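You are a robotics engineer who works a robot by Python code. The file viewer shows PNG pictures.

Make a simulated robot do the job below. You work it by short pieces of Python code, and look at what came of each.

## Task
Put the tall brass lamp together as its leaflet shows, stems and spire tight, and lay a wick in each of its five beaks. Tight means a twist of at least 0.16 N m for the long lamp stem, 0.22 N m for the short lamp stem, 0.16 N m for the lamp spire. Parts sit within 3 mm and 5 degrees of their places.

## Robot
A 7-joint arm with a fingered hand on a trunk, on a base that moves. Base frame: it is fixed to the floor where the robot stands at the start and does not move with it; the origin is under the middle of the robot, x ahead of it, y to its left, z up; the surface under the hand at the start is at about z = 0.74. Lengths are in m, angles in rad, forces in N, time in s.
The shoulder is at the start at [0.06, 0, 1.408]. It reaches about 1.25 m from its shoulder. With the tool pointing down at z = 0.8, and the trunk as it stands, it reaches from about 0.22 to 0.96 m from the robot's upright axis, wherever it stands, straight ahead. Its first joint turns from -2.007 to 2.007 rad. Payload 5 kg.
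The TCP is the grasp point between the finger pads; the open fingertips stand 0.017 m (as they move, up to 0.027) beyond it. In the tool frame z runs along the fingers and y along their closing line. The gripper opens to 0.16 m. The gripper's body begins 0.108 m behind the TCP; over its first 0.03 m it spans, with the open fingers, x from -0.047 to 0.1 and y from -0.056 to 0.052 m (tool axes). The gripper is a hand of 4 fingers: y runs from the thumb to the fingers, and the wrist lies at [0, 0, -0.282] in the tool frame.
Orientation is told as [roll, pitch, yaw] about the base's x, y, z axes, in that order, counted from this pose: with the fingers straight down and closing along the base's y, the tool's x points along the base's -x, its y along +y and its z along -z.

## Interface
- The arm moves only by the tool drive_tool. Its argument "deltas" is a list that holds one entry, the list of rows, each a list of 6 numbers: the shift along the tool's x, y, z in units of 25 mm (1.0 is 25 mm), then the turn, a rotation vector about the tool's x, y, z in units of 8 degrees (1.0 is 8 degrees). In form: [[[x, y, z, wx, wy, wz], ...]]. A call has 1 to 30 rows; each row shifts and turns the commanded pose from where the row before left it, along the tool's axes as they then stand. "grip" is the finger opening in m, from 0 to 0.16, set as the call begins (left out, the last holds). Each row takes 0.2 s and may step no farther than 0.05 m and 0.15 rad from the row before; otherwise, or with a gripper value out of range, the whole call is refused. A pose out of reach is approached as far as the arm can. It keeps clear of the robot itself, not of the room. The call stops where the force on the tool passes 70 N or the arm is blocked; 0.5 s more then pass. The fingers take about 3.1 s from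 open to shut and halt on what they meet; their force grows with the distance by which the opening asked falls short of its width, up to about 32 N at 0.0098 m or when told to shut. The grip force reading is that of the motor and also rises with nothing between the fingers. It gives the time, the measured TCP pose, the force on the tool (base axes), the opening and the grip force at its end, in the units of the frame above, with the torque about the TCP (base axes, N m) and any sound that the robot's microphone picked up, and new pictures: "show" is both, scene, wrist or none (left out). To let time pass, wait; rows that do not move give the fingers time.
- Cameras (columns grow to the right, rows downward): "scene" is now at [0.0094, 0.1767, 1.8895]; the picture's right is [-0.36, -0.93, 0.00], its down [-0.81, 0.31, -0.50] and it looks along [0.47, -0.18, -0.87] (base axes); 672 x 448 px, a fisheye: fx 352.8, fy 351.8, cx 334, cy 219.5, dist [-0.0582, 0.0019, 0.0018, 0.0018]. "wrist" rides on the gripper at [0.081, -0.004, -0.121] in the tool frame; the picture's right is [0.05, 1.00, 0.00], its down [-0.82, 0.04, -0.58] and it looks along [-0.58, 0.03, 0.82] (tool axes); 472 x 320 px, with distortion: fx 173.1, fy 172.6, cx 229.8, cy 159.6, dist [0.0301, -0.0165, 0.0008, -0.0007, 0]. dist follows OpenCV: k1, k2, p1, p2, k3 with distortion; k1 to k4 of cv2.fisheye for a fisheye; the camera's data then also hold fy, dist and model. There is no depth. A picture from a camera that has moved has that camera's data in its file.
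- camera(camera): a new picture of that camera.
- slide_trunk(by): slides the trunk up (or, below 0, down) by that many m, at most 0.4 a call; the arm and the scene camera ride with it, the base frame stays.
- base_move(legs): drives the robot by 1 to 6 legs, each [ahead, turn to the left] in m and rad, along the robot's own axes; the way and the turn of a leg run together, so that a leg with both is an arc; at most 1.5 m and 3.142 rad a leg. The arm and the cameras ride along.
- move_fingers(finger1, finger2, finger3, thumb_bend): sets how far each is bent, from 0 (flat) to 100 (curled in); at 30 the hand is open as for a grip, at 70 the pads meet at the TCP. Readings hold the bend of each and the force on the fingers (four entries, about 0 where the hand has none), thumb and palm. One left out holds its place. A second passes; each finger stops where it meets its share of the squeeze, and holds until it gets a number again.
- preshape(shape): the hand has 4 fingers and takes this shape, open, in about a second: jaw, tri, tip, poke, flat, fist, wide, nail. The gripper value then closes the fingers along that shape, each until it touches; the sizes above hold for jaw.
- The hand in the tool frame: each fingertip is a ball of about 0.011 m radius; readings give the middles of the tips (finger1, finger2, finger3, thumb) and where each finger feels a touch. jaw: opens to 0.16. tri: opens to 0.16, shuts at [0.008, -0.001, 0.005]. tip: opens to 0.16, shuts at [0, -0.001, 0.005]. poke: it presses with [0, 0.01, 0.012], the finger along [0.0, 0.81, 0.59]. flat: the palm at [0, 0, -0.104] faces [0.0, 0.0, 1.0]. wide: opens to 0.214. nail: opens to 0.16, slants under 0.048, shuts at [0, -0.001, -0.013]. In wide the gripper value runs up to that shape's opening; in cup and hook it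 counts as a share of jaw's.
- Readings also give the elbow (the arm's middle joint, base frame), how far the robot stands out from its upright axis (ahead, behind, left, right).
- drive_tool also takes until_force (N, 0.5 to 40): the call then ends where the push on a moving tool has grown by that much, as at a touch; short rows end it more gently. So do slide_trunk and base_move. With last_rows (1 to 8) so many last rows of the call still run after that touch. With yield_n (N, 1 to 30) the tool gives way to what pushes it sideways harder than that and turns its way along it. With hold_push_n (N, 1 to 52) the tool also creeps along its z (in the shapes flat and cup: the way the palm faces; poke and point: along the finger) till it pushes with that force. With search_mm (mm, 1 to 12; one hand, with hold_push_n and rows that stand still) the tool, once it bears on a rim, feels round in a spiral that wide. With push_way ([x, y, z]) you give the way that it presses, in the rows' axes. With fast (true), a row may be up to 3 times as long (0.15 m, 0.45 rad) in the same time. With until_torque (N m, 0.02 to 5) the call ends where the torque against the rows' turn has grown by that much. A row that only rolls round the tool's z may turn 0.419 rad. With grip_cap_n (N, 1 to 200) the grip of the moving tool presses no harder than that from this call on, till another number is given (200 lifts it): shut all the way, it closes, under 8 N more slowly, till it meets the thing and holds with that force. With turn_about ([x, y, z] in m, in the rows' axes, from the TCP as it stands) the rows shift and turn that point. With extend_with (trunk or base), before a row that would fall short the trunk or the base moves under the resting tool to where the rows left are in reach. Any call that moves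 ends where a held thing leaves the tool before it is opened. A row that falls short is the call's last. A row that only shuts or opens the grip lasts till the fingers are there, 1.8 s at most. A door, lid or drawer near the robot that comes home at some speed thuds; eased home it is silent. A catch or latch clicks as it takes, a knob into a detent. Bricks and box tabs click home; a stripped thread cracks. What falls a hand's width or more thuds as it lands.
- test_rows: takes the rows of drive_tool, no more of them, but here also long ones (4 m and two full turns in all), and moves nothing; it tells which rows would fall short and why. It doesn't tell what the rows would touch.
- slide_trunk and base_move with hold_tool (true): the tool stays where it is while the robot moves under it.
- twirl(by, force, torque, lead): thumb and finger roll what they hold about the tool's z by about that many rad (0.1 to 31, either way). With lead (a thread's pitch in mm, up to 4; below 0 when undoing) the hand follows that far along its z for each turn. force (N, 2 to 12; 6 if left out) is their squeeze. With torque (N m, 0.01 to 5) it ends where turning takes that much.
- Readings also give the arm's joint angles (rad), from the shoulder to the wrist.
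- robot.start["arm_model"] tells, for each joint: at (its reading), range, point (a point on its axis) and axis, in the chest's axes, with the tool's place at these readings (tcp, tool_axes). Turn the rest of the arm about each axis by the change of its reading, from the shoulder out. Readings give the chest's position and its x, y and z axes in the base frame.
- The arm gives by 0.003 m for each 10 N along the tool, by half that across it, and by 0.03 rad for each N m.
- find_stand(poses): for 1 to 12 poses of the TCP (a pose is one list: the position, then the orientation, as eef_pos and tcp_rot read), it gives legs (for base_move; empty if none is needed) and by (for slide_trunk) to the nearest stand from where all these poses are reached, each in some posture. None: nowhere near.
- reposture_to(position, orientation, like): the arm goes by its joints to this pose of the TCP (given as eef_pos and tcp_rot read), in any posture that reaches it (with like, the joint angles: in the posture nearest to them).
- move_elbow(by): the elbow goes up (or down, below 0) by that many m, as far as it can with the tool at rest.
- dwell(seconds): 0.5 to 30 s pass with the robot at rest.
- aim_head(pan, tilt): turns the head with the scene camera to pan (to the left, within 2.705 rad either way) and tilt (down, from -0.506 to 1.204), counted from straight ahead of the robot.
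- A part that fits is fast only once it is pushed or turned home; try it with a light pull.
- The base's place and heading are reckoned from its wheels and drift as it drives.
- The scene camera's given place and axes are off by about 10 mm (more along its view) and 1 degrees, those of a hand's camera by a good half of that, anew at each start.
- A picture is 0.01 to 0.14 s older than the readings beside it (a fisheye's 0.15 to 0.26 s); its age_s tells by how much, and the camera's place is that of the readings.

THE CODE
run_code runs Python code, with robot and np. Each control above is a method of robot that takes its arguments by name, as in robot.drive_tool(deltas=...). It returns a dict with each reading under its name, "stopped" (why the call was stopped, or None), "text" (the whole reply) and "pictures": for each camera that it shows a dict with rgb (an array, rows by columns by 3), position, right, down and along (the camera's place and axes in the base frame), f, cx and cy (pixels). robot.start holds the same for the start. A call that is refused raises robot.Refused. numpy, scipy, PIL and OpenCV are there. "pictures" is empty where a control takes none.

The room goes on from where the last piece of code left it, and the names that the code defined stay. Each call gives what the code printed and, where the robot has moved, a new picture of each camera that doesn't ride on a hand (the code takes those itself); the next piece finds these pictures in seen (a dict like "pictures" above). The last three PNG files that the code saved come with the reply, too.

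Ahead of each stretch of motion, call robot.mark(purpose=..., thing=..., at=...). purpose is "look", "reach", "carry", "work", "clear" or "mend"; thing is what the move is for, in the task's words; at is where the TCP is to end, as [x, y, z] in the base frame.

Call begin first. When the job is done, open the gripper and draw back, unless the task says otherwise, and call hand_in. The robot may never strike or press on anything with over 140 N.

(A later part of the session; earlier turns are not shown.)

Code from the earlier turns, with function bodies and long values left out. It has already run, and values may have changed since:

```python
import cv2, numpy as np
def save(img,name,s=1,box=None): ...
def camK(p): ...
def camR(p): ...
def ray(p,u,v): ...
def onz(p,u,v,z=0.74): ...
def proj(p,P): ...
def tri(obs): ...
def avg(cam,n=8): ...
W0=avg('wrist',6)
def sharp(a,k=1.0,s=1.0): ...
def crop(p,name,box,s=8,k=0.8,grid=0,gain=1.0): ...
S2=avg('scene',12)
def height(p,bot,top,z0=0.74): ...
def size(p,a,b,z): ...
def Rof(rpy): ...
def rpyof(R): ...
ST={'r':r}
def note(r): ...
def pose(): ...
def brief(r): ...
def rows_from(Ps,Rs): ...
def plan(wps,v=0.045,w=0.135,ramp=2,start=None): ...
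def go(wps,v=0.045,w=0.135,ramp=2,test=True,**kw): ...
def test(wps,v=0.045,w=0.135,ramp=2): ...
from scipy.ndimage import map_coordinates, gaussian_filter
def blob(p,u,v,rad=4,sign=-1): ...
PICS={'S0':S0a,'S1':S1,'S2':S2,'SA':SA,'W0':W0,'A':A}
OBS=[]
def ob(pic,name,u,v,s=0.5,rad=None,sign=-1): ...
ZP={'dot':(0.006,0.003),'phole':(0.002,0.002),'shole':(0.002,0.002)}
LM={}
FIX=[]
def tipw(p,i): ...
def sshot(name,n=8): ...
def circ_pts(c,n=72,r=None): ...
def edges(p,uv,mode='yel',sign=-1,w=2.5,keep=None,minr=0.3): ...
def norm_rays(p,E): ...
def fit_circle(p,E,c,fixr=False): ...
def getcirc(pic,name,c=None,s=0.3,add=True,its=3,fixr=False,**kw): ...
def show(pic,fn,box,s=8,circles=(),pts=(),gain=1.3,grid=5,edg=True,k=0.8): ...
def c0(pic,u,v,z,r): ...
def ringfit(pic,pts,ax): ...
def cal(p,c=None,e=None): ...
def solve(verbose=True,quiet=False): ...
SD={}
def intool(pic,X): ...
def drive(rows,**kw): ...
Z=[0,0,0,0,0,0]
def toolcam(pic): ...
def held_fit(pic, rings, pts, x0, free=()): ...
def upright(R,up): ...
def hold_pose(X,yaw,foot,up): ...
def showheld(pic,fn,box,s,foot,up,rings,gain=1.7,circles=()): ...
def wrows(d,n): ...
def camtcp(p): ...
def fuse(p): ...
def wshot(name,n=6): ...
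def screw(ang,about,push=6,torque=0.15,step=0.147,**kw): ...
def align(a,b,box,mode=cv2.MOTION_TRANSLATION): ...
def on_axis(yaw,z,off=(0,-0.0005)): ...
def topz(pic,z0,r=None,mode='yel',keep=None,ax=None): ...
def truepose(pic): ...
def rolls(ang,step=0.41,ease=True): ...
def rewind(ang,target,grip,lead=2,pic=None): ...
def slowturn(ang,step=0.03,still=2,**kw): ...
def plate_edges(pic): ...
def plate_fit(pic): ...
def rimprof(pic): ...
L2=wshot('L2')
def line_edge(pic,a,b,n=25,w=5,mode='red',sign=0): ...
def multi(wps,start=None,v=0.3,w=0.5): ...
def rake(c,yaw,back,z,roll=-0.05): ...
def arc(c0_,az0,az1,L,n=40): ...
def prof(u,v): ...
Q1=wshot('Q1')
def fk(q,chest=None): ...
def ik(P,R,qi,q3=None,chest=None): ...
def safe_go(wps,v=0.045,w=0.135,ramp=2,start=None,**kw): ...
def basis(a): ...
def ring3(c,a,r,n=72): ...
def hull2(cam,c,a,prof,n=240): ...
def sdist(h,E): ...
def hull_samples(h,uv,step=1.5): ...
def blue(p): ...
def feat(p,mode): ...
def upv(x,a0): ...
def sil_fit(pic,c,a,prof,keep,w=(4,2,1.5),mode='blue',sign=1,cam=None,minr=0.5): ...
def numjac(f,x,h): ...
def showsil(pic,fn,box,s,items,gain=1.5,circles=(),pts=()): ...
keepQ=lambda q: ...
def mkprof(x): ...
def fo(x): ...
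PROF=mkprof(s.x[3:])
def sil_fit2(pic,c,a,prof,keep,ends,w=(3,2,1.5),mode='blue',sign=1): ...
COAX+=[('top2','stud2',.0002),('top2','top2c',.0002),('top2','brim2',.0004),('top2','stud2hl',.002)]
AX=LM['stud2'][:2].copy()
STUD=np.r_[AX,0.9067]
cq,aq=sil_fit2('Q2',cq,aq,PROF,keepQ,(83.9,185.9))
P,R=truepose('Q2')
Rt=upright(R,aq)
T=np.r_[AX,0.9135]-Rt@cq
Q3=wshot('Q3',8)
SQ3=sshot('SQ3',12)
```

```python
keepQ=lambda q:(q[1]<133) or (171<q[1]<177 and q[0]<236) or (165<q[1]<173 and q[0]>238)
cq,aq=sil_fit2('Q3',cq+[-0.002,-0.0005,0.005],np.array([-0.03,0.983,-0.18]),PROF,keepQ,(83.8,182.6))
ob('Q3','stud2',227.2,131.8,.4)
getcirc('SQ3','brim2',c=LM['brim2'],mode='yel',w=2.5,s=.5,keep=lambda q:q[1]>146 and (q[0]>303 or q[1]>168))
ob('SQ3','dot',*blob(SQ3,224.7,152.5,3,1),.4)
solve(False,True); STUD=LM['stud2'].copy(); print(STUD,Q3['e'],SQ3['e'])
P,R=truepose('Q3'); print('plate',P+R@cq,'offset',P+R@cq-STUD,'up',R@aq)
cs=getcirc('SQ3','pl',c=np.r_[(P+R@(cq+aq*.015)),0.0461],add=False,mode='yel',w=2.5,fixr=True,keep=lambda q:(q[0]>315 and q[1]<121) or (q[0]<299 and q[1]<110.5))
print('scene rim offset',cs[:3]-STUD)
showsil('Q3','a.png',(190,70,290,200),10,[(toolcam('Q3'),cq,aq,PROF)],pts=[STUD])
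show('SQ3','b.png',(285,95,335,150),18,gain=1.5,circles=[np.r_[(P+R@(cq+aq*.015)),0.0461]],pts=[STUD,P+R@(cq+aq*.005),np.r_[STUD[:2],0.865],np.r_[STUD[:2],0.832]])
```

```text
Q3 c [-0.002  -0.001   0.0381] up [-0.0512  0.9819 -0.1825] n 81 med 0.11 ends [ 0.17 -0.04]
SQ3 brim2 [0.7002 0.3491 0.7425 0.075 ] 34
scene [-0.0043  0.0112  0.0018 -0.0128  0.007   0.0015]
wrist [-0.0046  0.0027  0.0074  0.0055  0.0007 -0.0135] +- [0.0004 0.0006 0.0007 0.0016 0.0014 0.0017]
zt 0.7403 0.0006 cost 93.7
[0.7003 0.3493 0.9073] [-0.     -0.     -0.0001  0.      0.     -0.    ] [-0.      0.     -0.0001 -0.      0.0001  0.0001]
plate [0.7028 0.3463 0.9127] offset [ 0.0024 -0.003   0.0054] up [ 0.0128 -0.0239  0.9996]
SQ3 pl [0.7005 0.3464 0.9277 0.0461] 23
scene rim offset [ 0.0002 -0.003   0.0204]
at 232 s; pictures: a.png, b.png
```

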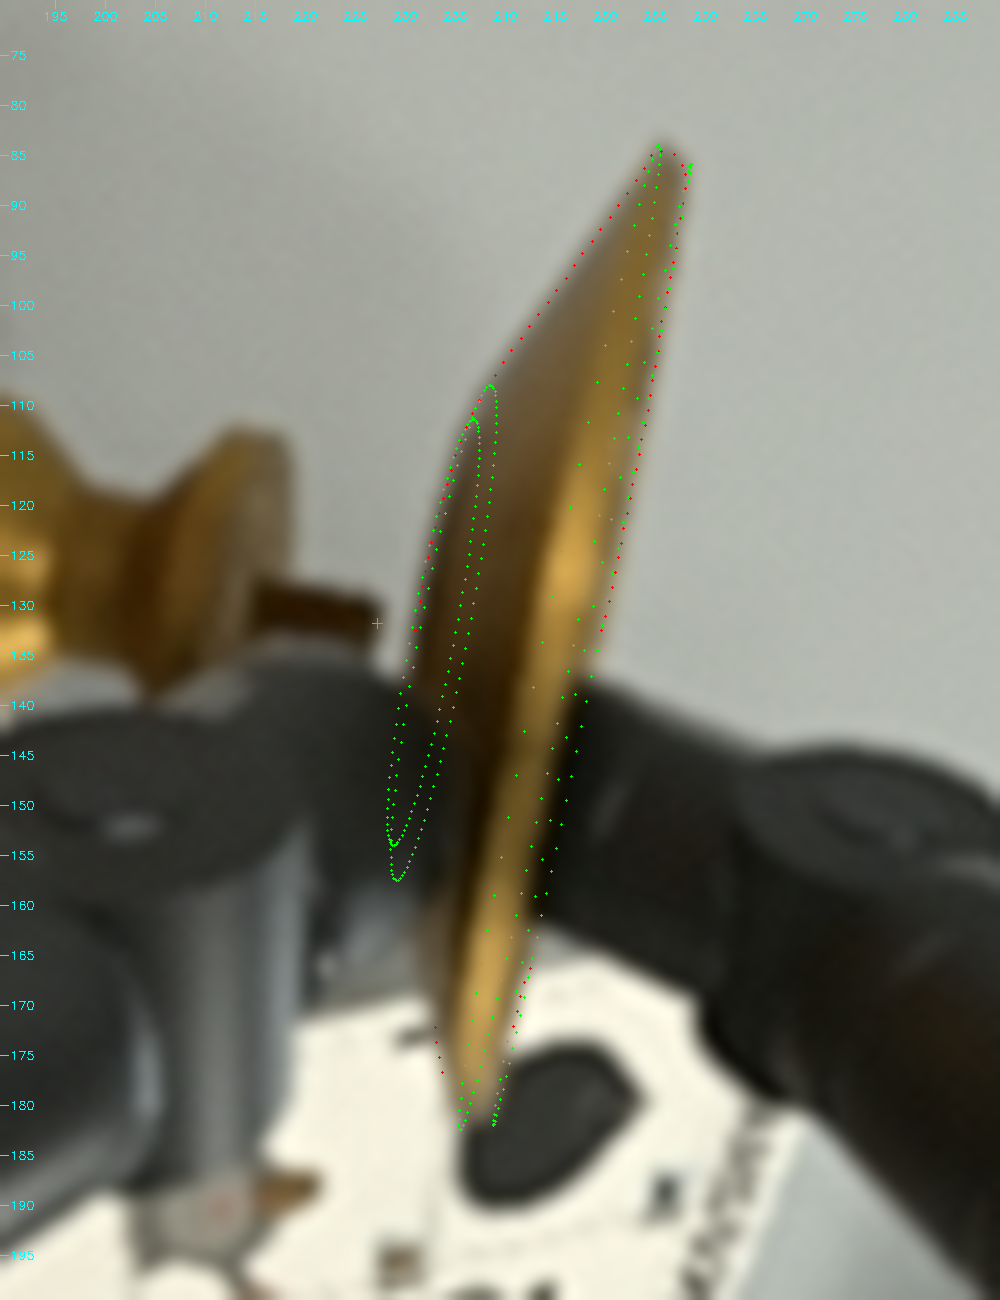

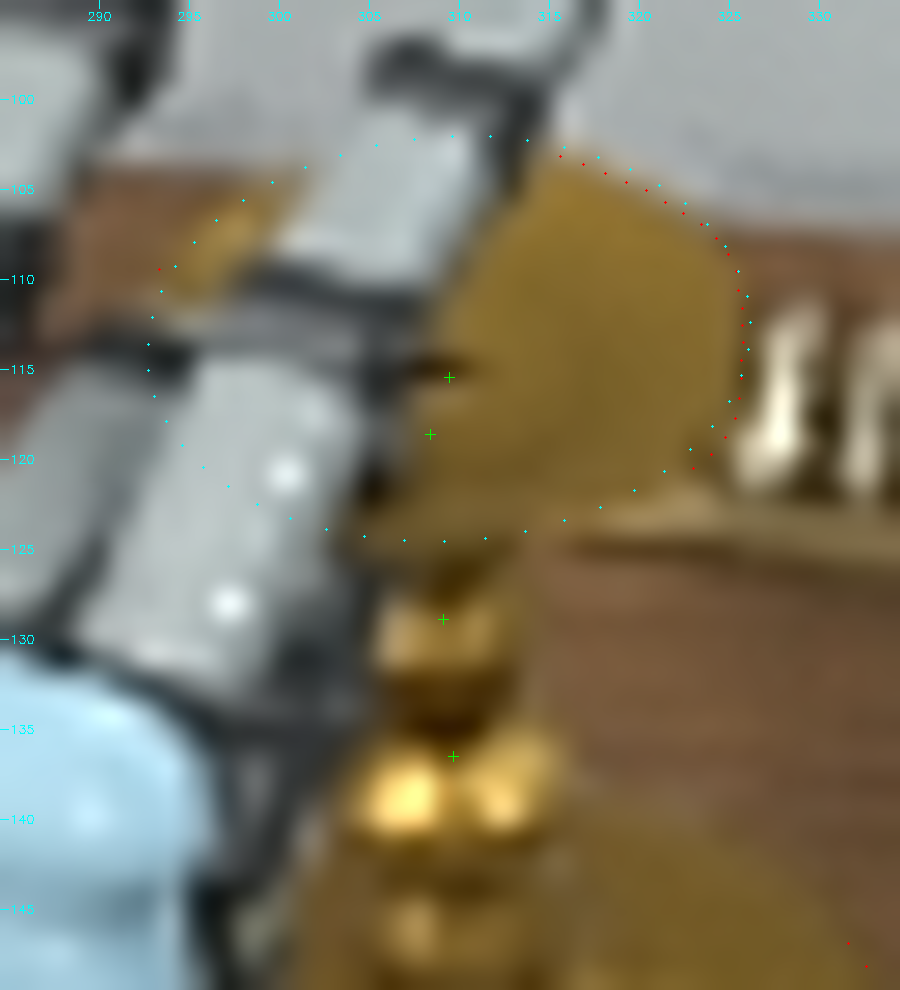

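```python
P,R=truepose('Q3'); Rt=upright(R,aq); T=STUD+[0.0002,0,0.002]-Rt@cq
rows,Y=plan([(T,rpyof(Rt))],v=0.003,w=0.015,ramp=0,start=(P,R)); r=drive(rows+[Z])
Q4=wshot('Q4',8); SQ4=sshot('SQ4',12)
cq,aq=sil_fit2('Q4',cq,aq,PROF,lambda q:((q[1]<133) and not(q[0]<235 and q[1]>122)) or (171<q[1]<177 and q[0]<236) or (165<q[1]<173 and q[0]>238),(83.8,182.6))
showsil('Q4','a.png',(190,70,290,200),10,[(toolcam('Q4'),cq,aq,PROF)],pts=[STUD])
P,R=truepose('Q4'); print('offset',P+R@cq-STUD,'up',R@aq)
```

```text
t 232.7 stop None pos [0.6675, 0.3625, 0.9182] rot [1.392, -0.056, -1.905] F [-0.4, 1.5, -3.0] T [0.02, 0.09, -0.03] w 0.0024 ff 31.6 q [-1.461, 1.054, -0.656, 1.995, 1.583, -0.82, -0.234]
   | touch: [-, [0.0008, 0.0017, 0.0044], -, [0.0006, -0.0027, 0.0046]]
   | joints allow a turn about the tool's z of: [3.316, -2.618]
Q4 c [-0.0021 -0.0012  0.0381] up [-0.0514  0.9823 -0.1803] n 73 med 0.11 ends [ 0.21 -0.04]
offset [ 0.0014 -0.001   0.0025] up [0.0002 0.0047 1.    ]
at 233 s; pictures: scene, a.png
```

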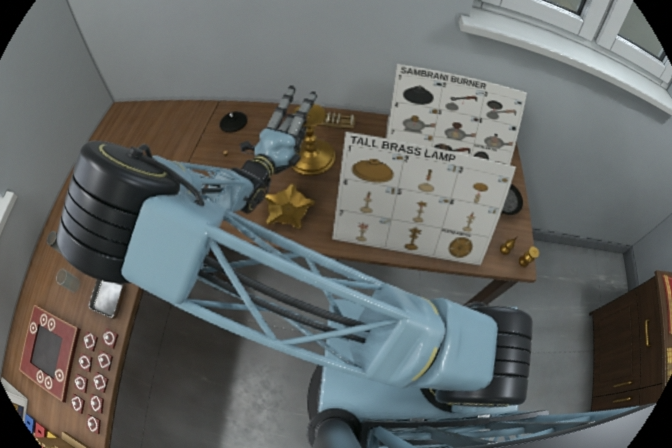

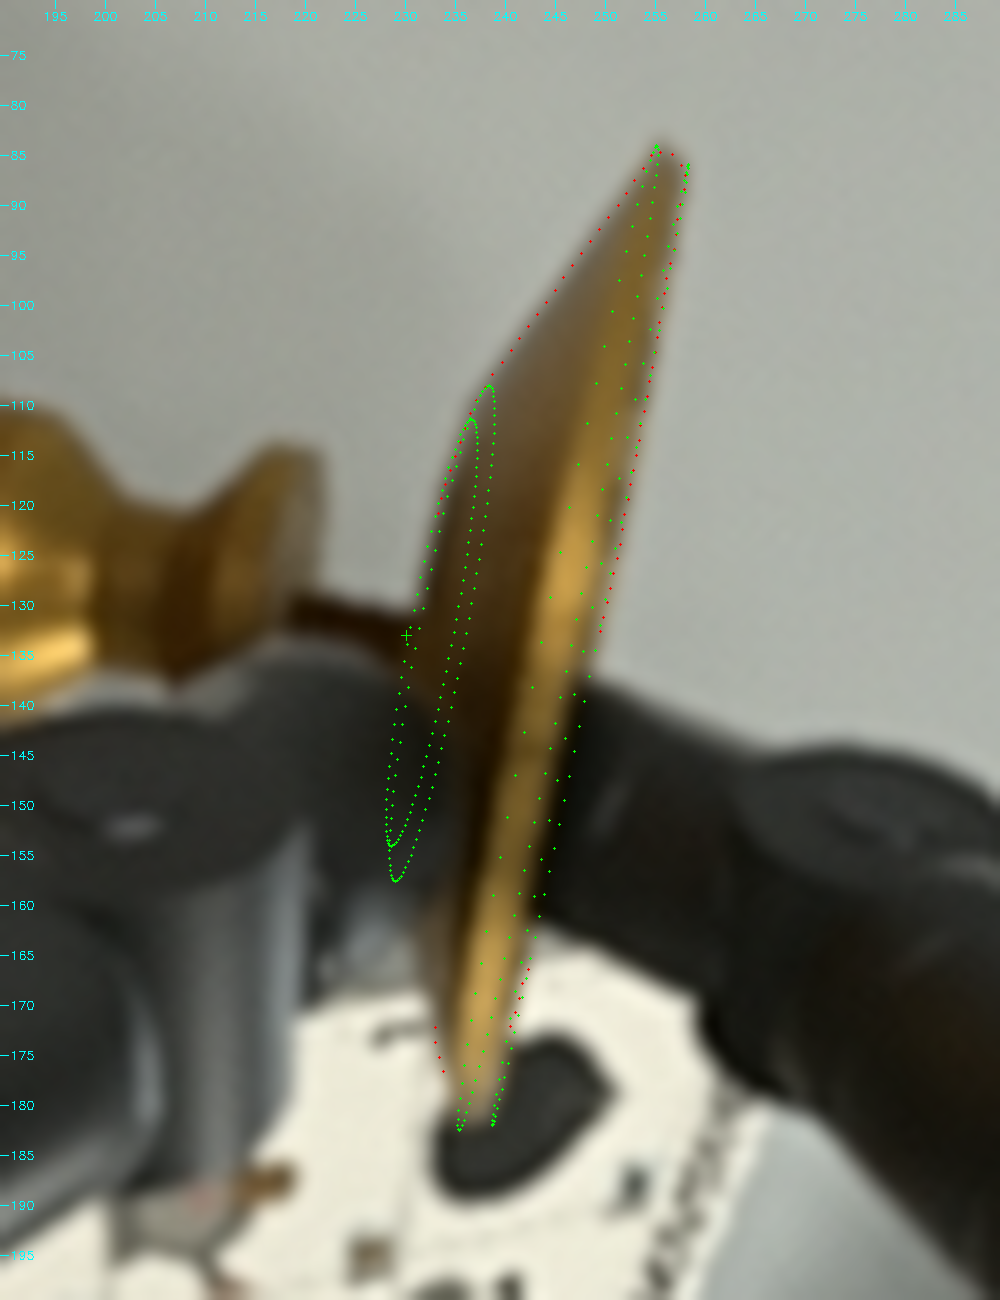

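```python
def stud_edge(pic,u0,u1,v0):
    g=gaussian_filter(blue(PICS[pic]),.5); out=[]
    for u in range(u0,u1):
        s=np.arange(v0-4,v0+4,.05); val=map_coordinates(g,[s,np.full(len(s),u)],order=3); out.append((u,s[np.argmin(np.gradient(val))]))
    return np.polyfit(*np.array(out).T,1)
e3=stud_edge('Q3',220,226,128.5); e4=stud_edge('Q4',223,229,130.5); print(np.polyval(e3,227.2),np.polyval(e4,230.4),e3,e4)
v4=131.8+np.polyval(e4,226)-np.polyval(e3,222.8)
ob('Q4','stud2',230.4,v4,.4)
getcirc('SQ4','brim2',c=LM['brim2'],mode='yel',w=2.5,s=.5,keep=lambda q:q[1]>146 and (q[0]>303 or q[1]>168)); ob('SQ4','dot',*blob(SQ4,224.7,152.5,3,1),.4)
solve(False,True); STUD=LM['stud2'].copy()
P,R=truepose('Q4'); print(v4,'offset',P+R@cq-STUD,'hole px',proj(toolcam('Q4'),cq),'stud px',proj(cal(Q4),STUD+[0,0,.0025]))
cs=getcirc('SQ4','pl',c=np.r_[(P+R@(cq+aq*.015)),0.0461],add=False,mode='yel',w=2.5,fixr=True,keep=lambda q:(q[0]>315 and q[1]<121) or (q[0]<299 and q[1]<110.5))
print('scene rim offset',cs[:3]-STUD)
show('SQ4','b.png',(285,95,335,150),18,gain=1.5,circles=[np.r_[(P+R@(cq+aq*.015)),0.0461]],pts=[STUD,P+R@(cq+aq*.005),np.r_[STUD[:2],0.865],np.r_[STUD[:2],0.832]])
```

```text
129.37657142857117 130.9353333333331 [ 0.1971 84.5857] [ 0.23   77.9433]
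SQ4 brim2 [0.7005 0.3495 0.7423 0.0753] 34
scene [-0.0043  0.0113  0.0019 -0.0127  0.007   0.0015]
wrist [-0.0046  0.0027  0.0074  0.0055  0.0007 -0.0136] +- [0.0004 0.0006 0.0007 0.0016 0.0014 0.0017]
zt 0.7403 0.0006 cost 93.9
133.2141904761905 offset [ 0.0014 -0.0009  0.0023] hole px [[232.8622 133.2801]] stud px [[232.8406 133.6623]]
SQ4 pl [0.7011 0.3492 0.9247 0.0461] 23
scene rim offset [ 0.0008 -0.0002  0.0173]
at 233 s; pictures: b.png
```

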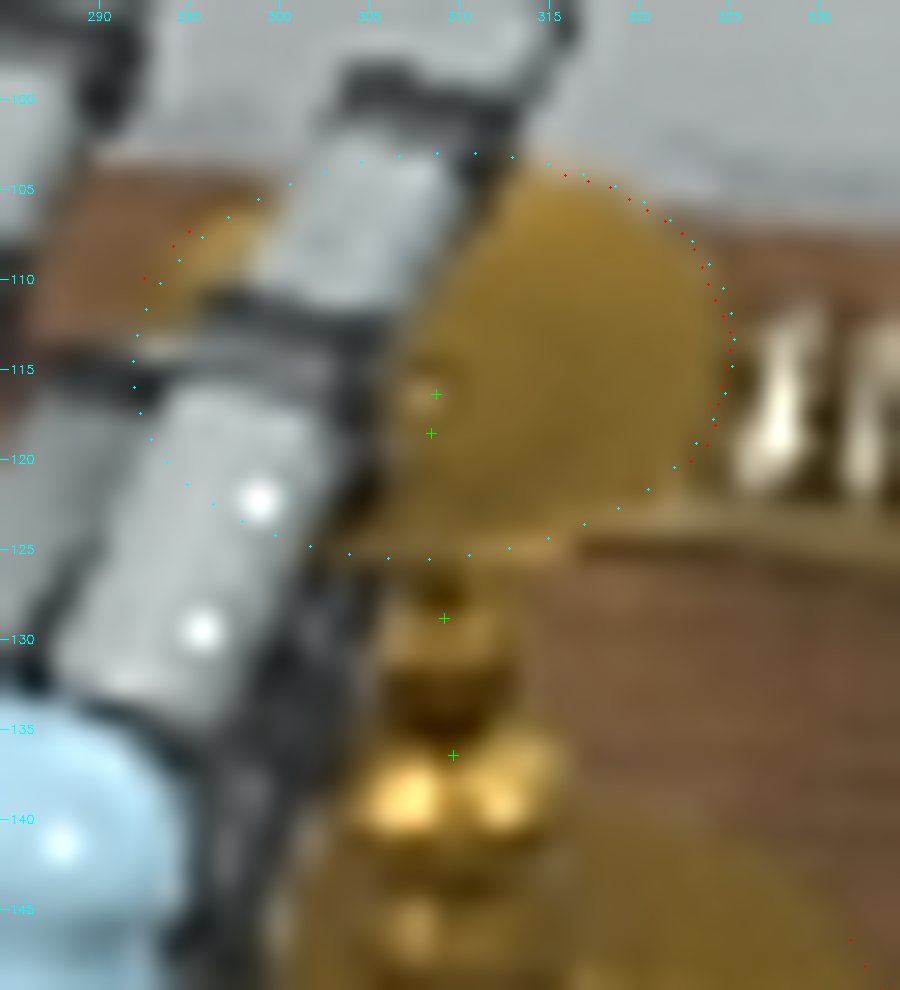

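```python
r=drive(wrows([-0.0008,0.0003,-0.001],1)+wrows([0,0,-0.007],4)+[Z]*2,until_force=3)
Q5=wshot('Q5',6)
showsil('Q5','a.png',(190,70,290,200),9,[(toolcam('Q5'),cq,aq,PROF)],pts=[STUD])
```

```text
t 234.2 stop None pos [0.6659, 0.3622, 0.9094] rot [1.39, -0.056, -1.906] F [-1.9, 0.5, -2.9] T [0.04, 0.06, 0.0] w 0.0024 ff 31.1 q [-1.463, 1.072, -0.658, 1.99, 1.587, -0.815, -0.222]
   | mean force: [-0.95, 0.0, -2.38]
   | touch: [-, [0.0002, 0.0013, 0.0032], -, [0.001, -0.0032, 0.0047]]
   | joints allow a turn about the tool's z of: [3.316, -2.793]
at 234 s; pictures: scene, a.png
```

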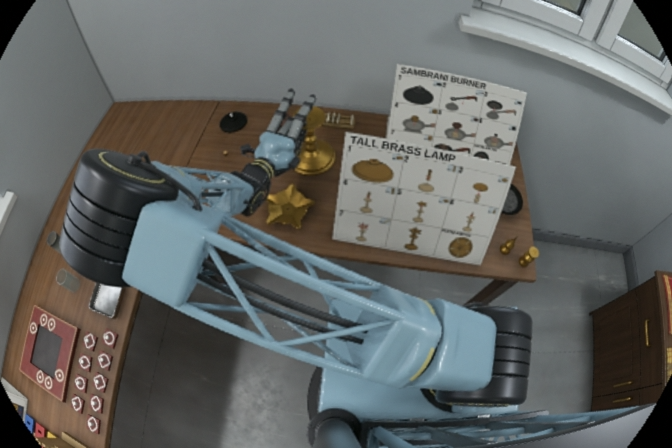

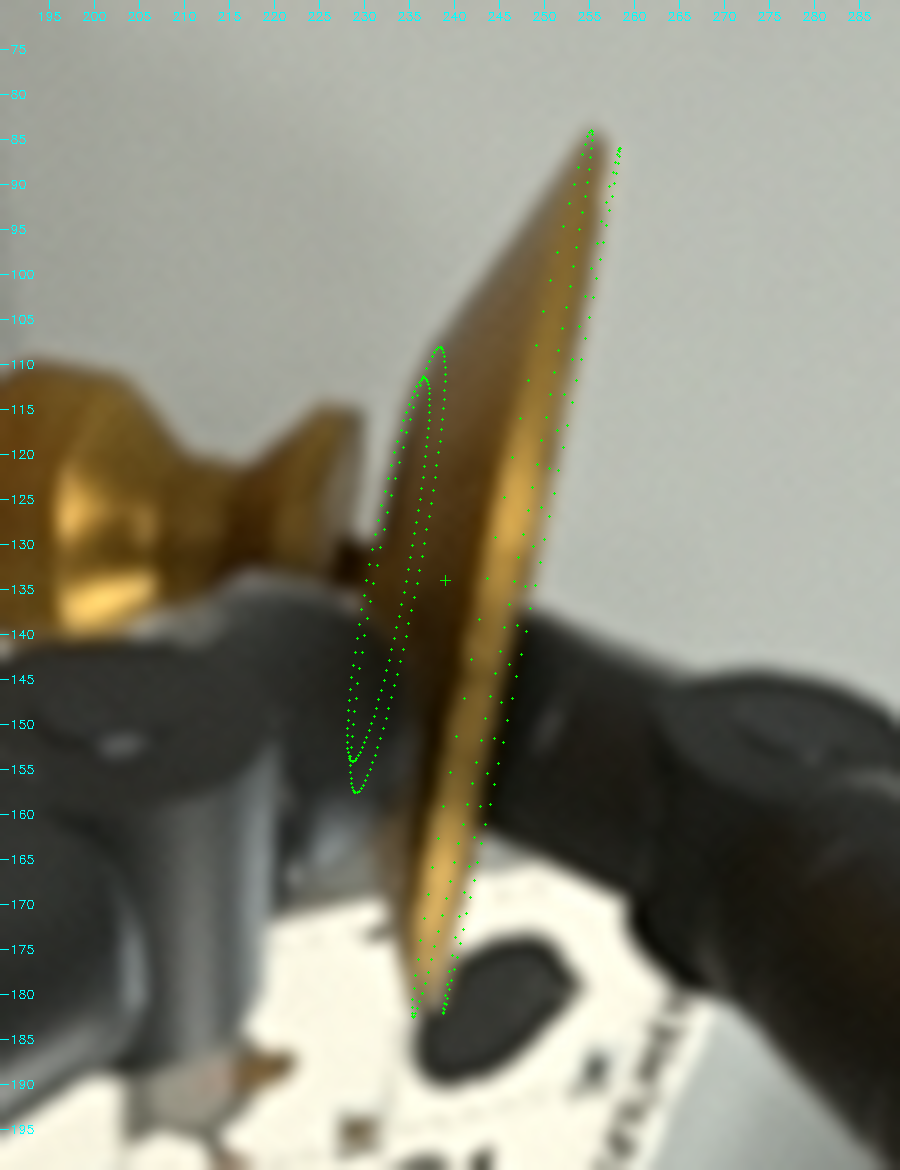

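```python
r=drive(wrows([-0.0003,0,-0.0068],4)+[Z]*2,until_force=3)
Q6=wshot('Q6',4)
showsil('Q6','a.png',(190,70,290,200),7,[(toolcam('Q6'),cq,aq,PROF)],pts=[STUD])
```

```text
t 235.6 stop None pos [0.667, 0.3646, 0.9027] rot [1.391, -0.055, -1.907] F [-0.8, -0.3, -3.0] T [0.0, 0.07, -0.06] w 0.0024 ff 32.0 q [-1.459, 1.084, -0.651, 1.983, 1.59, -0.819, -0.218]
   | mean force: [-0.49, -0.82, -2.7]
   | touch: [-, [0.0004, 0.0022, 0.004], -, [0.0001, -0.003, 0.0058]]
   | joints allow a turn about the tool's z of: [3.316, -2.793]
at 236 s; pictures: scene, a.png
```

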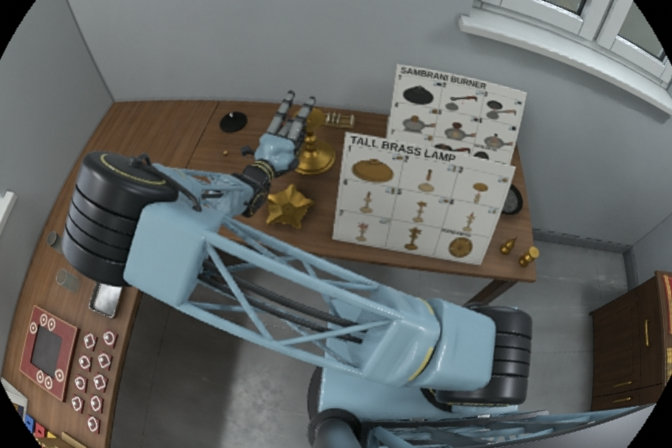

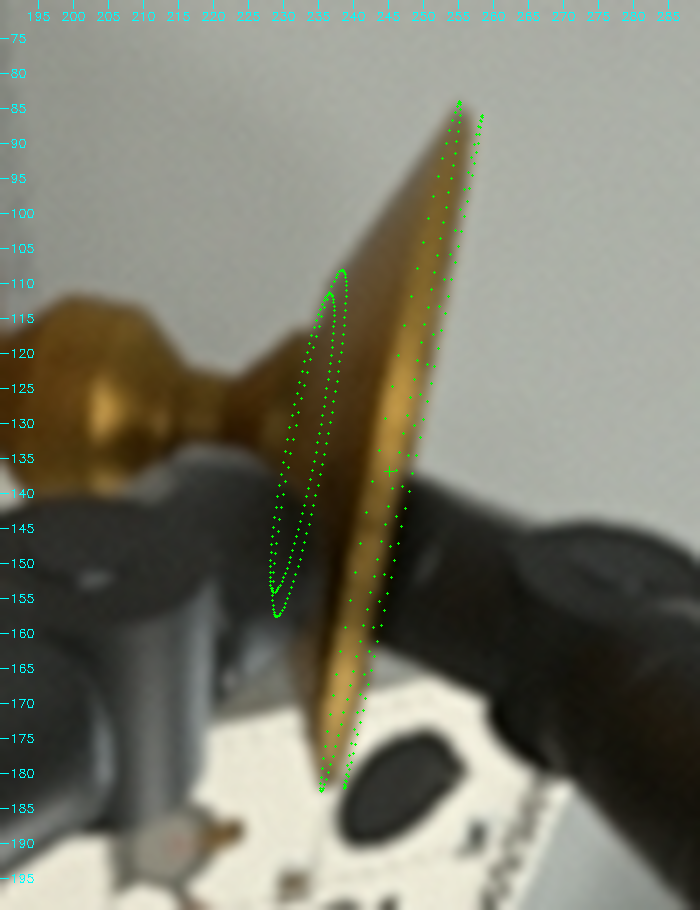

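```python
P,R=pose(); back=-R[:,2].copy(); back[2]=0; back/=np.linalg.norm(back)
robot.mark(purpose='clear',thing='drip plate',at=list(P+back*0.07))
r=drive(wrows([0,0,-0.0007],1)+[Z]*3,grip=0.036)
print(r['fingertips'])
r=go([(P+back*0.035+[0,0,0.002],None),(P+back*0.075+[0,0,0.025],None)],v=0.02,ramp=1)
Q7=wshot('Q7'); SQ7=sshot('SQ7')
showsil('Q7','a.png',(130,40,300,200),7,[(cal(Q7),np.r_[AX,0.8942],np.array([0,0,1.]),PROF)],pts=[STUD])
show('SQ7','b.png',(275,90,345,185),10,gain=1.5,circles=[np.r_[AX,0.8942+.015,0.0461]],pts=[STUD])
c2=cal(S2); print('short',height(c2,(522.3,261.5),(532.7,252.7),0.7402)); print('spire',height(c2,(503.5,250),(515,237.5),0.7402))
for n,a in dict(lBR=(479.5,265.5),lBL=(331.7,239.5),tFR=(520,279)).items(): print(n,onz(c2,*a,0.742))
print(LM['lTR'],LM['lTL'],onz(cal(W0),220,-3,0.75))
```

```text
t 237.6 stop None pos [0.6668, 0.3644, 0.9023] rot [1.393, -0.055, -1.905] F [-0.3, 0.8, -0.1] T [0.01, -0.05, 0.02] w 0.0358 ff 0.0 q [-1.461, 1.086, -0.651, 1.983, 1.588, -0.82, -0.215]
   | mean force: [0.23, 0.3, 0.05]
   | joints allow a turn about the tool's z of: [3.316, -2.793]
[[0.03, 0.1252, -0.015], [-0.0007, 0.0276, 0.0063], [-0.0303, 0.1244, -0.0146], [-0.0005, -0.0304, 0.0036]]
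t 239.2 stop None pos [0.5977, 0.3884, 0.9287] rot [1.393, -0.055, -1.905] F [-1.0, -0.7, 0.0] T [-0.02, 0.02, 0.02] w 0.0358 ff 0.0 q [-1.564, 1.002, -0.614, 2.046, 1.693, -0.895, -0.286]
   | joints allow a turn about the tool's z of: [3.316, -2.618]
short (array([ 0.3949, -0.316 ,  0.7402]), array([ 0.3941, -0.3167,  0.8063]))
spire (array([ 0.4289, -0.2525,  0.7402]), array([ 0.4296, -0.2519,  0.8221]))
lBR [ 0.3741 -0.1658  0.742 ]
lBL [0.4188 0.2555 0.742 ]
tFR [ 0.3379 -0.2994  0.742 ]
[ 0.5242 -0.18    1.0043] [0.5743 0.241  0.9969] [ 0.4372 -0.2523  0.75  ]
at 239 s; pictures: scene, a.png, b.png
```

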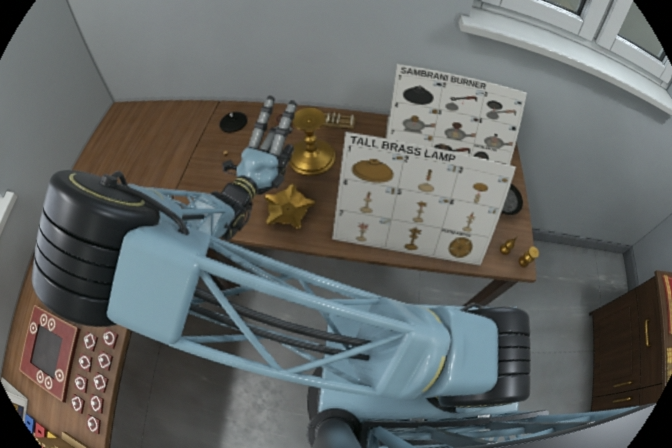

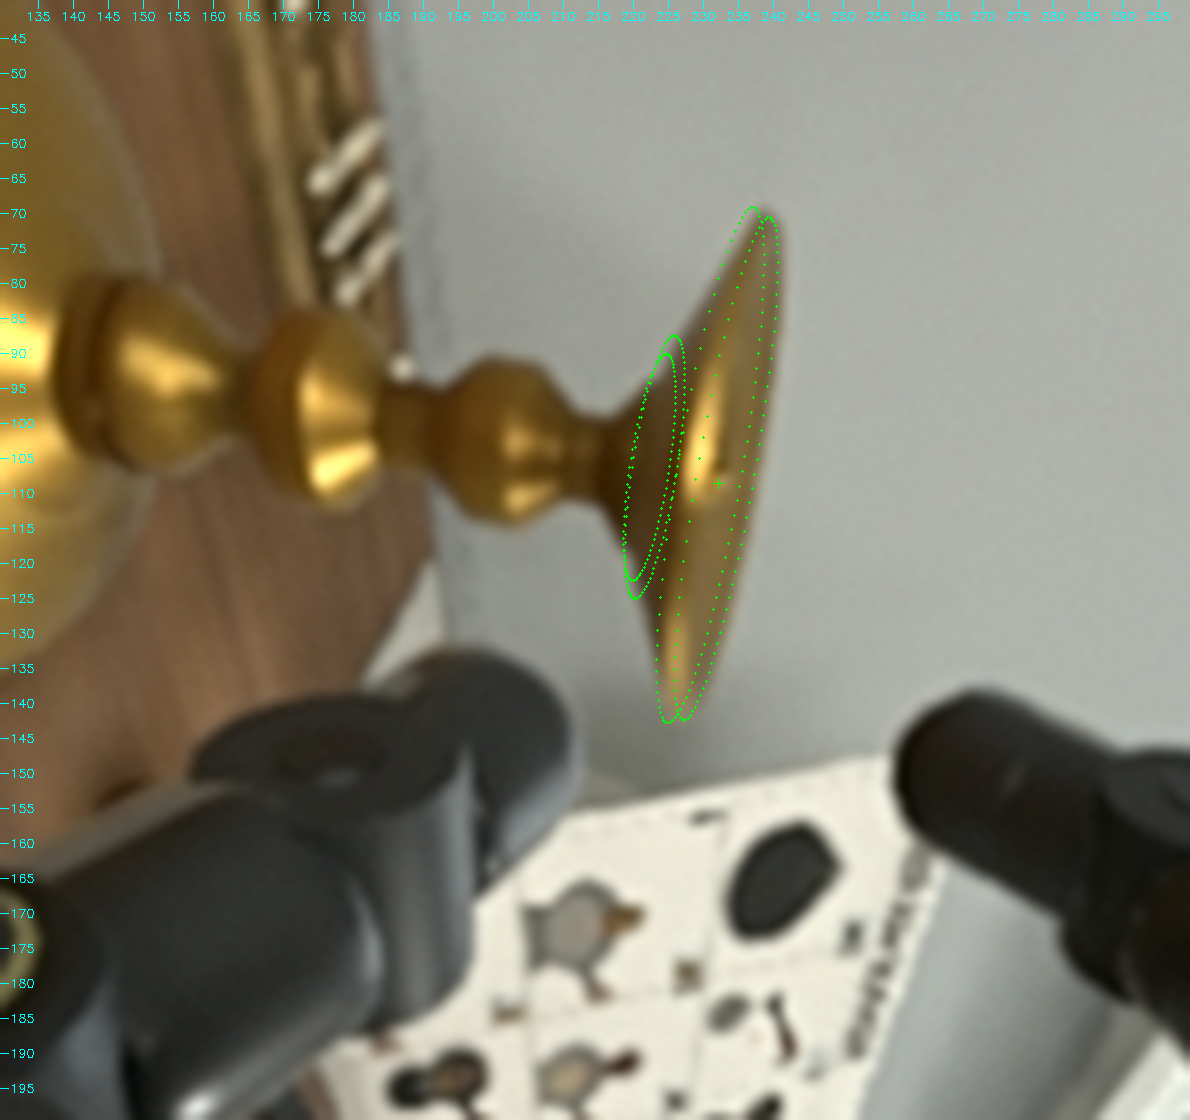

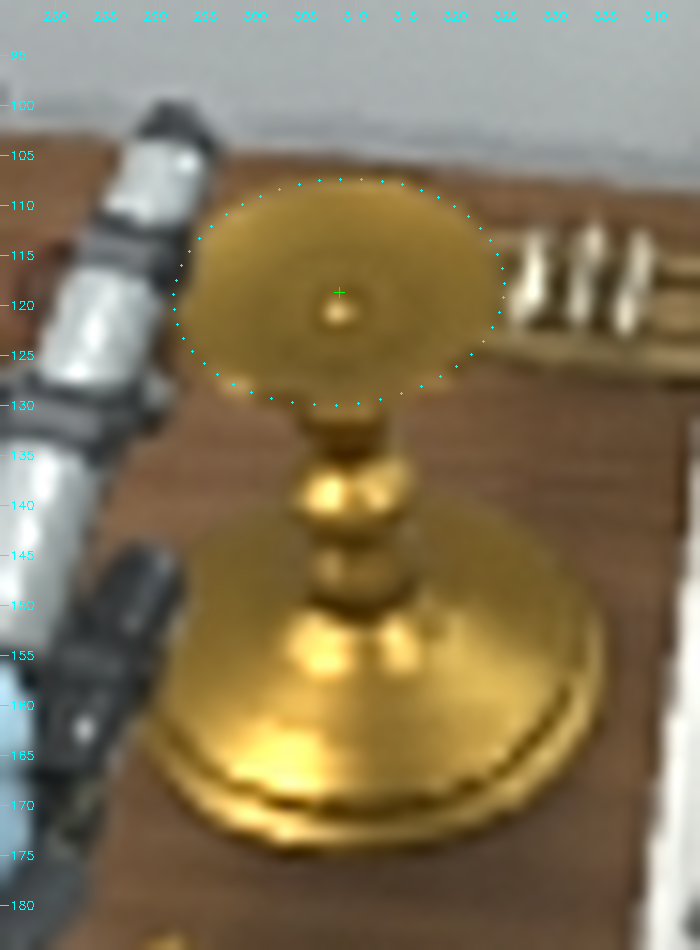

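```python
SS0=np.array([0.3945,-0.3163])
wpA=[([0.55,0.40,1.02],[0.95,0,-1.6]),([0.48,0.25,1.08],[0.35,0,-0.9]),([0.42,0.0,1.07],[0,0,-0.1]),([0.39,-0.25,1.0],[0,0,0.55]),([SS0[0],SS0[1],0.875],[0,0,0.7])]
for w in(0.135,0.2):
    rows,Y=plan(wpA,v=0.048,w=w,ramp=2); print(len(rows)); print(robot.test_rows(deltas=[rows[:30]])['text'])
qi=np.array([0.6,0.6,0.0,2.1,0,0.4,-2.8])
for q3 in(0,0.2,0.4,0.6):
    qq,e=ik(np.r_[SS0,0.80],Rof([0,0,0.7]),qi,q3); print(qq.round(2),round(e,4),fk(qq)[2][3])
```

```text
28
would fall short: row 19, 20, 21, 22, 23, 24, 25, 26, 27, 28 (row 19: joint 6, 7 at its end (1 is at the shoulder); short by 0.04 m and 0.122 rad; another posture of the arm reaches the last pose; with extend_with the robot looks for a place from which the rows are in reach)
fingertips at the last pose, as now bent (base frame): [[0.289, -0.239, 0.89], [0.374, -0.294, 0.868], [0.335, -0.201, 0.89], [0.412, -0.339, 0.87]]
23
would fall short: row 14, 15, 16, 17, 18, 19, 20, 21, 22, 23 (row 14: joint 6, 7 at its end (1 is at the shoulder); short by 0.036 m and 0.105 rad; another posture of the arm reaches the last pose; with extend_with the robot looks for a place from which the rows are in reach)
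fingertips at the last pose, as now bent (base frame): [[0.289, -0.239, 0.89], [0.374, -0.294, 0.869], [0.335, -0.201, 0.89], [0.412, -0.339, 0.87]]
[ 0.77  0.58  0.01  2.32 -0.03  0.23 -3.  ] 0.0016 [ 0.2854 -0.2151  1.52  ]
[ 0.94  0.59  0.2   2.32 -0.45  0.26 -2.6 ] 0.0 [ 0.254  -0.2478  1.5174]
[ 1.11  0.62  0.4   2.32 -0.8   0.32 -2.28] 0.0 [ 0.2194 -0.2831  1.5089]
[ 1.29  0.68  0.6   2.32 -1.04  0.43 -2.07] 0.0 [ 0.1808 -0.3214  1.4922]
at 239 s; pictures: scene
```

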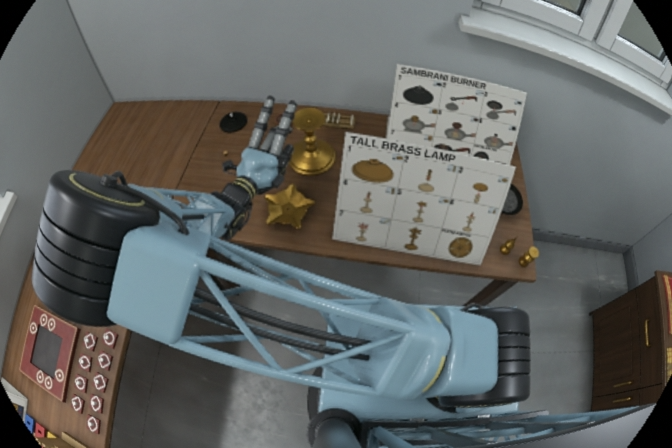

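```python
q=np.array(ST['r']['joint angles'])
HP=np.array([[0,0,0.02],[0.04,0.135,0],[-0.04,0.135,0],[0,-0.06,-0.02],[0.1,0,-0.11],[-0.05,0,-0.11],[0,0.06,-0.05]])
def sweep(qa,qb,n=13):
    for t in np.linspace(0,1,n):
        P,R,J=fk(qa+(qb-qa)*t); H=P+HP@R.T
        dl=min(np.hypot(max(np.hypot(*(h[:2]-AX))-0.047,0),max(h[2]-0.91,0)) for h in H)
        dq=min(np.hypot(np.hypot(max(h[1]-0.255,0),max(0.41-h[0],0)),max(h[2]-1.005,0)) for h in H)
        print(round(t,2),P.round(3),'zaxis',R[:,2].round(2),'low',H[:,2].min().round(3),'lamp',round(dl,3),'leaflet',round(dq,3),'elbow',J[3].round(2))
Tg=np.array([0.47,0.38,1.10]); qb,e=ik(Tg,Rof([0,0,-0.6]),np.array([-0.6,0.3,0.1,2.0,0,0.9,-0.3]),0.1); print(qb,e)
sweep(q,qb)
```

```text
[-0.6606  0.2239  0.1     1.9438 -0.0266  0.9753 -0.1975] 1.6016338346136835e-07
0.0 [0.598 0.388 0.928] zaxis [ 0.93 -0.33 -0.18] low 0.873 lamp 0.045 leaflet 0.111 elbow [0.09 0.44 1.37]
0.08 [0.608 0.425 0.897] zaxis [ 0.91 -0.21 -0.36] low 0.848 lamp 0.056 leaflet 0.128 elbow [0.12 0.42 1.39]
0.17 [0.606 0.462 0.876] zaxis [ 0.85 -0.07 -0.52] low 0.835 lamp 0.086 leaflet 0.164 elbow [0.14 0.4  1.42]
0.25 [0.596 0.498 0.866] zaxis [ 0.76  0.06 -0.65] low 0.833 lamp 0.085 leaflet 0.187 elbow [0.17 0.37 1.44]
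0.33 [0.58  0.528 0.868] zaxis [ 0.65  0.17 -0.74] low 0.843 lamp 0.111 leaflet 0.205 elbow [0.19 0.35 1.47]
0.42 [0.559 0.55  0.881] zaxis [ 0.52  0.27 -0.81] low 0.864 lamp 0.144 leaflet 0.218 elbow [0.2  0.32 1.49]
0.5 [0.537 0.561 0.903] zaxis [ 0.39  0.33 -0.86] low 0.885 lamp 0.174 leaflet 0.224 elbow [0.21 0.28 1.51]
0.58 [0.515 0.559 0.93 ] zaxis [ 0.26  0.36 -0.9 ] low 0.912 lamp 0.198 leaflet 0.223 elbow [0.22 0.25 1.53]
0.67 [0.496 0.545 0.96 ] zaxis [ 0.15  0.35 -0.92] low 0.942 lamp 0.214 leaflet 0.217 elbow [0.22 0.22 1.55]
0.75 [0.482 0.519 0.993] zaxis [ 0.07  0.31 -0.95] low 0.974 lamp 0.223 leaflet 0.21 elbow [0.22 0.19 1.57]
0.83 [0.473 0.481 1.027] zaxis [ 0.02  0.23 -0.97] low 1.007 lamp 0.225 leaflet 0.182 elbow [0.21 0.15 1.58]
0.92 [0.469 0.434 1.062] zaxis [-0.01  0.13 -0.99] low 1.042 lamp 0.224 leaflet 0.148 elbow [0.2  0.12 1.59]
1.0 [0.47 0.38 1.1 ] zaxis [-0.  0. -1.] low 1.08 lamp 0.226 leaflet 0.138 elbow [0.18 0.1  1.6 ]
at 239 s; pictures: none, as the robot has not moved
```

```python
robot.mark(purpose='reach',thing='short lamp stem',at=[SS0[0],SS0[1],0.80])
r=safe_go([([0.565,0.41,0.98],[1.3,-0.03,-1.87]),([0.55,0.41,1.04],[1.15,0,-1.8])],v=0.04,w=0.12,ramp=1)
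q=np.array(ST['r']['joint angles'])
Tg=np.array([0.46,0.27,1.11]); qb,e=ik(Tg,Rof([0,0,-0.5]),np.array([-0.5,0.2,0.1,2.0,0,0.9,-0.3]),0.1); print(qb,e)
sweep(q,qb,9)
```

```text
t 240.7 stop None pos [0.5486, 0.4082, 1.0385] rot [1.15, -0.005, -1.797] F [1.3, -0.7, 0.1] T [0.02, -0.02, -0.01] w 0.0359 ff 0.1 q [-1.646, 0.599, -0.654, 2.171, 1.721, -0.768, -0.553]
   | joints allow a turn about the tool's z of: [2.618, -2.443]
[-0.4972  0.0773  0.1     2.1089 -0.0092  0.9559 -0.4683] 1.6827856710934937e-07
0.0 [0.548 0.41  1.039] zaxis [ 0.89 -0.21 -0.41] low 0.992 lamp 0.156 leaflet 0.151 elbow [0.06 0.31 1.52]
0.12 [0.564 0.454 1.017] zaxis [ 0.83  0.01 -0.56] low 0.978 lamp 0.147 leaflet 0.165 elbow [0.1  0.28 1.54]
0.25 [0.562 0.488 1.008] zaxis [ 0.72  0.19 -0.67] low 0.977 lamp 0.165 leaflet 0.178 elbow [0.13 0.25 1.56]
0.38 [0.547 0.506 1.011] zaxis [ 0.56  0.34 -0.75] low 0.988 lamp 0.19 leaflet 0.187 elbow [0.16 0.21 1.57]
0.5 [0.524 0.503 1.023] zaxis [ 0.4   0.41 -0.82] low 1.007 lamp 0.21 leaflet 0.19 elbow [0.17 0.17 1.58]
0.62 [0.5   0.477 1.04 ] zaxis [ 0.24  0.42 -0.88] low 1.022 lamp 0.221 leaflet 0.183 elbow [0.17 0.14 1.6 ]
0.75 [0.48  0.427 1.059] zaxis [ 0.12  0.35 -0.93] low 1.04 lamp 0.228 leaflet 0.134 elbow [0.16 0.1  1.61]
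0.88 [0.467 0.357 1.081] zaxis [ 0.04  0.2  -0.98] low 1.061 lamp 0.222 leaflet 0.097 elbow [0.15 0.07 1.62]
1.0 [0.46 0.27 1.11] zaxis [ 0. -0. -1.] low 1.09 lamp 0.221 leaflet 0.086 elbow [0.13 0.04 1.62]
at 241 s; pictures: scene
```

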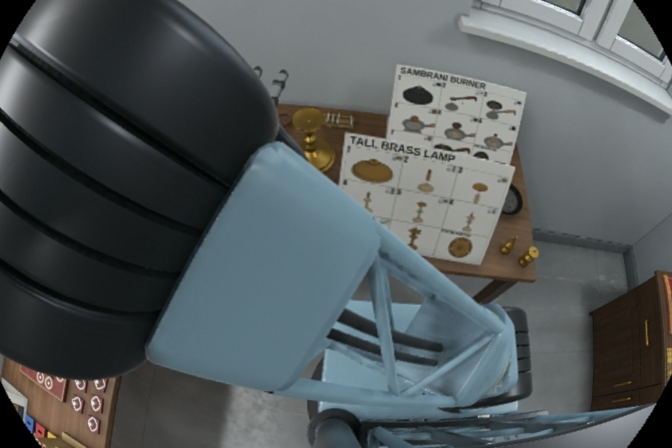

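```python
Tg=np.array([0.53,0.28,1.115]); qb,e=ik(Tg,Rof([0,0,-0.5]),np.array([-0.5,0.2,0.1,2.0,0,0.9,-0.3]),0.15); print(qb,e); sweep(q,qb,6)
r=note(robot.reposture_to(position=list(map(float,Tg)),orientation=[0,0,-0.5],like=list(map(float,qb)))); brief(r)
wpA=[([0.47,0.02,1.09],[0,0,0.0]),([0.40,-0.26,1.02],[0,0,0.55]),([SS0[0],SS0[1],0.872],[0,0,0.7])]
Y=test(wpA,v=0.047); print(Y[:,:3].round(3))
```

```text
[-0.403   0.1916  0.15    1.9536 -0.0336  0.9989 -0.502 ] 2.732790637083537e-07
0.0 [0.548 0.41  1.039] zaxis [ 0.89 -0.21 -0.41] low 0.992 lamp 0.156 leaflet 0.151 elbow [0.06 0.31 1.52]
0.2 [0.575 0.486 1.007] zaxis [ 0.77  0.13 -0.63] low 0.972 lamp 0.155 leaflet 0.181 elbow [0.13 0.27 1.54]
0.4 [0.566 0.524 1.008] zaxis [ 0.53  0.36 -0.77] low 0.985 lamp 0.192 leaflet 0.201 elbow [0.17 0.22 1.56]
0.6 [0.544 0.502 1.031] zaxis [ 0.28  0.42 -0.86] low 1.014 lamp 0.203 leaflet 0.199 elbow [0.2  0.16 1.58]
0.8 [0.529 0.417 1.065] zaxis [ 0.08  0.29 -0.95] low 1.046 lamp 0.194 leaflet 0.127 elbow [0.2  0.11 1.6 ]
1.0 [0.53  0.28  1.115] zaxis [ 0. -0. -1.] low 1.095 lamp 0.207 leaflet 0.093 elbow [0.18 0.06 1.61]
t 247.3 stop None pos [0.5297, 0.2807, 1.115] rot [-0.001, -0.002, -0.497] F [0.2, -0.3, 0.0] T [-0.01, 0.0, 0.0] w 0.0359 ff 0.1 q [-0.414, 0.19, 0.14, 1.955, -0.035, 0.998, -0.503]
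18 every row is in reach
fingertips at the last pose, as now bent (base frame): [[0.289, -0.24, 0.886], [0.374, -0.294, 0.865], [0.335, -0.201, 0.886], [0.413, -0.34, 0.867]]
[[ 0.53   0.281  1.115]
 [ 0.526  0.263  1.114]
 [ 0.518  0.229  1.113]
 [ 0.508  0.185  1.11 ]
 [ 0.499  0.142  1.105]
 [ 0.489  0.099  1.1  ]
 [ 0.479  0.056  1.095]
 [ 0.468  0.013  1.089]
 [ 0.458 -0.029  1.083]
 [ 0.446 -0.072  1.077]
 [ 0.435 -0.114  1.069]
 [ 0.423 -0.156  1.061]
 [ 0.413 -0.198  1.049]
 [ 0.404 -0.239  1.033]
 [ 0.399 -0.273  1.006]
 [ 0.396 -0.293  0.967]
 [ 0.395 -0.306  0.924]
 [ 0.395 -0.314  0.89 ]
 [ 0.394 -0.316  0.872]]
at 247 s; pictures: scene
```

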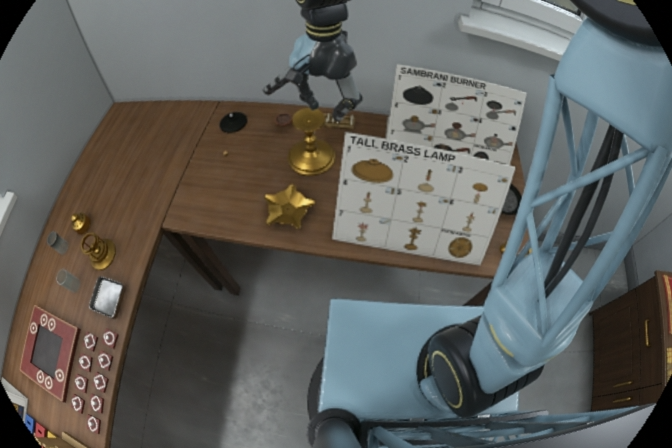

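```python
import inspect
print(LM.keys())
print(list(PICS.keys()))
print(pose())
p=sshot('s_ctx2',3)
from PIL import Image
Image.fromarray(np.clip(PICS['s_ctx2']['rgb'],0,255).astype(np.uint8)).resize((1344,896),Image.LANCZOS).save('s.png')
```

```text
dict_keys(['bstud', 'dot', 'knob', 'lTL', 'lTR', 'lstud', 'phole', 'sTL', 'sTR', 'shole', 'w1m', 'w2m', 'w3m', 'w4m', 'w5m', 'ltop', 'prim', 'btop', 'lstudtop', 'lfoot', 'dottop', 'brim', 'bstudtop', 'w1a', 'w1b', 'w2a', 'w2b', 'w3a', 'w3b', 'w4a', 'w4b', 'w5a', 'w5b', 'top2', 'brim2', 'stud2', 'stud2hl', 'top2c'])
['S0', 'S1', 'S2', 'SA', 'W0', 'A', 'B', 'SB', 'C', 'D', 'E1', 'E2', 'E3', 'F1', 'SF1', 'G1', 'SG1', 'G2', 'G3', 'H1', 'SH1', 'H2', 'H3', 'I1', 'I2', 'J0', 'J1', 'J2', 'J2b', 'J3', 'J4', 'J5', 'J6', 'K1', 'SK1', 'K2', 'K3', 'K4', 'L1', 'K5', 'K6', 'K7', 'K8', 'L2', 'SL2', 'M1', 'M2', 'M3', 'SM3', 'N1', 'N2', 'N3', 'N4', 'O1', 'O2', 'O3', 'O4', 'Q1', 'SQ1', 'Q2', 'SQ2', 'Q3', 'SQ3', 'Q4', 'SQ4', 'Q5', 'Q6', 'Q7', 'SQ7']
(array([0.5297, 0.2807, 1.115 ]), array([[-0.879 ,  0.4768,  0.0013],
       [ 0.4768,  0.879 , -0.0018],
       [-0.002 , -0.001 , -1.    ]]))
at 247 s; pictures: s.png
```

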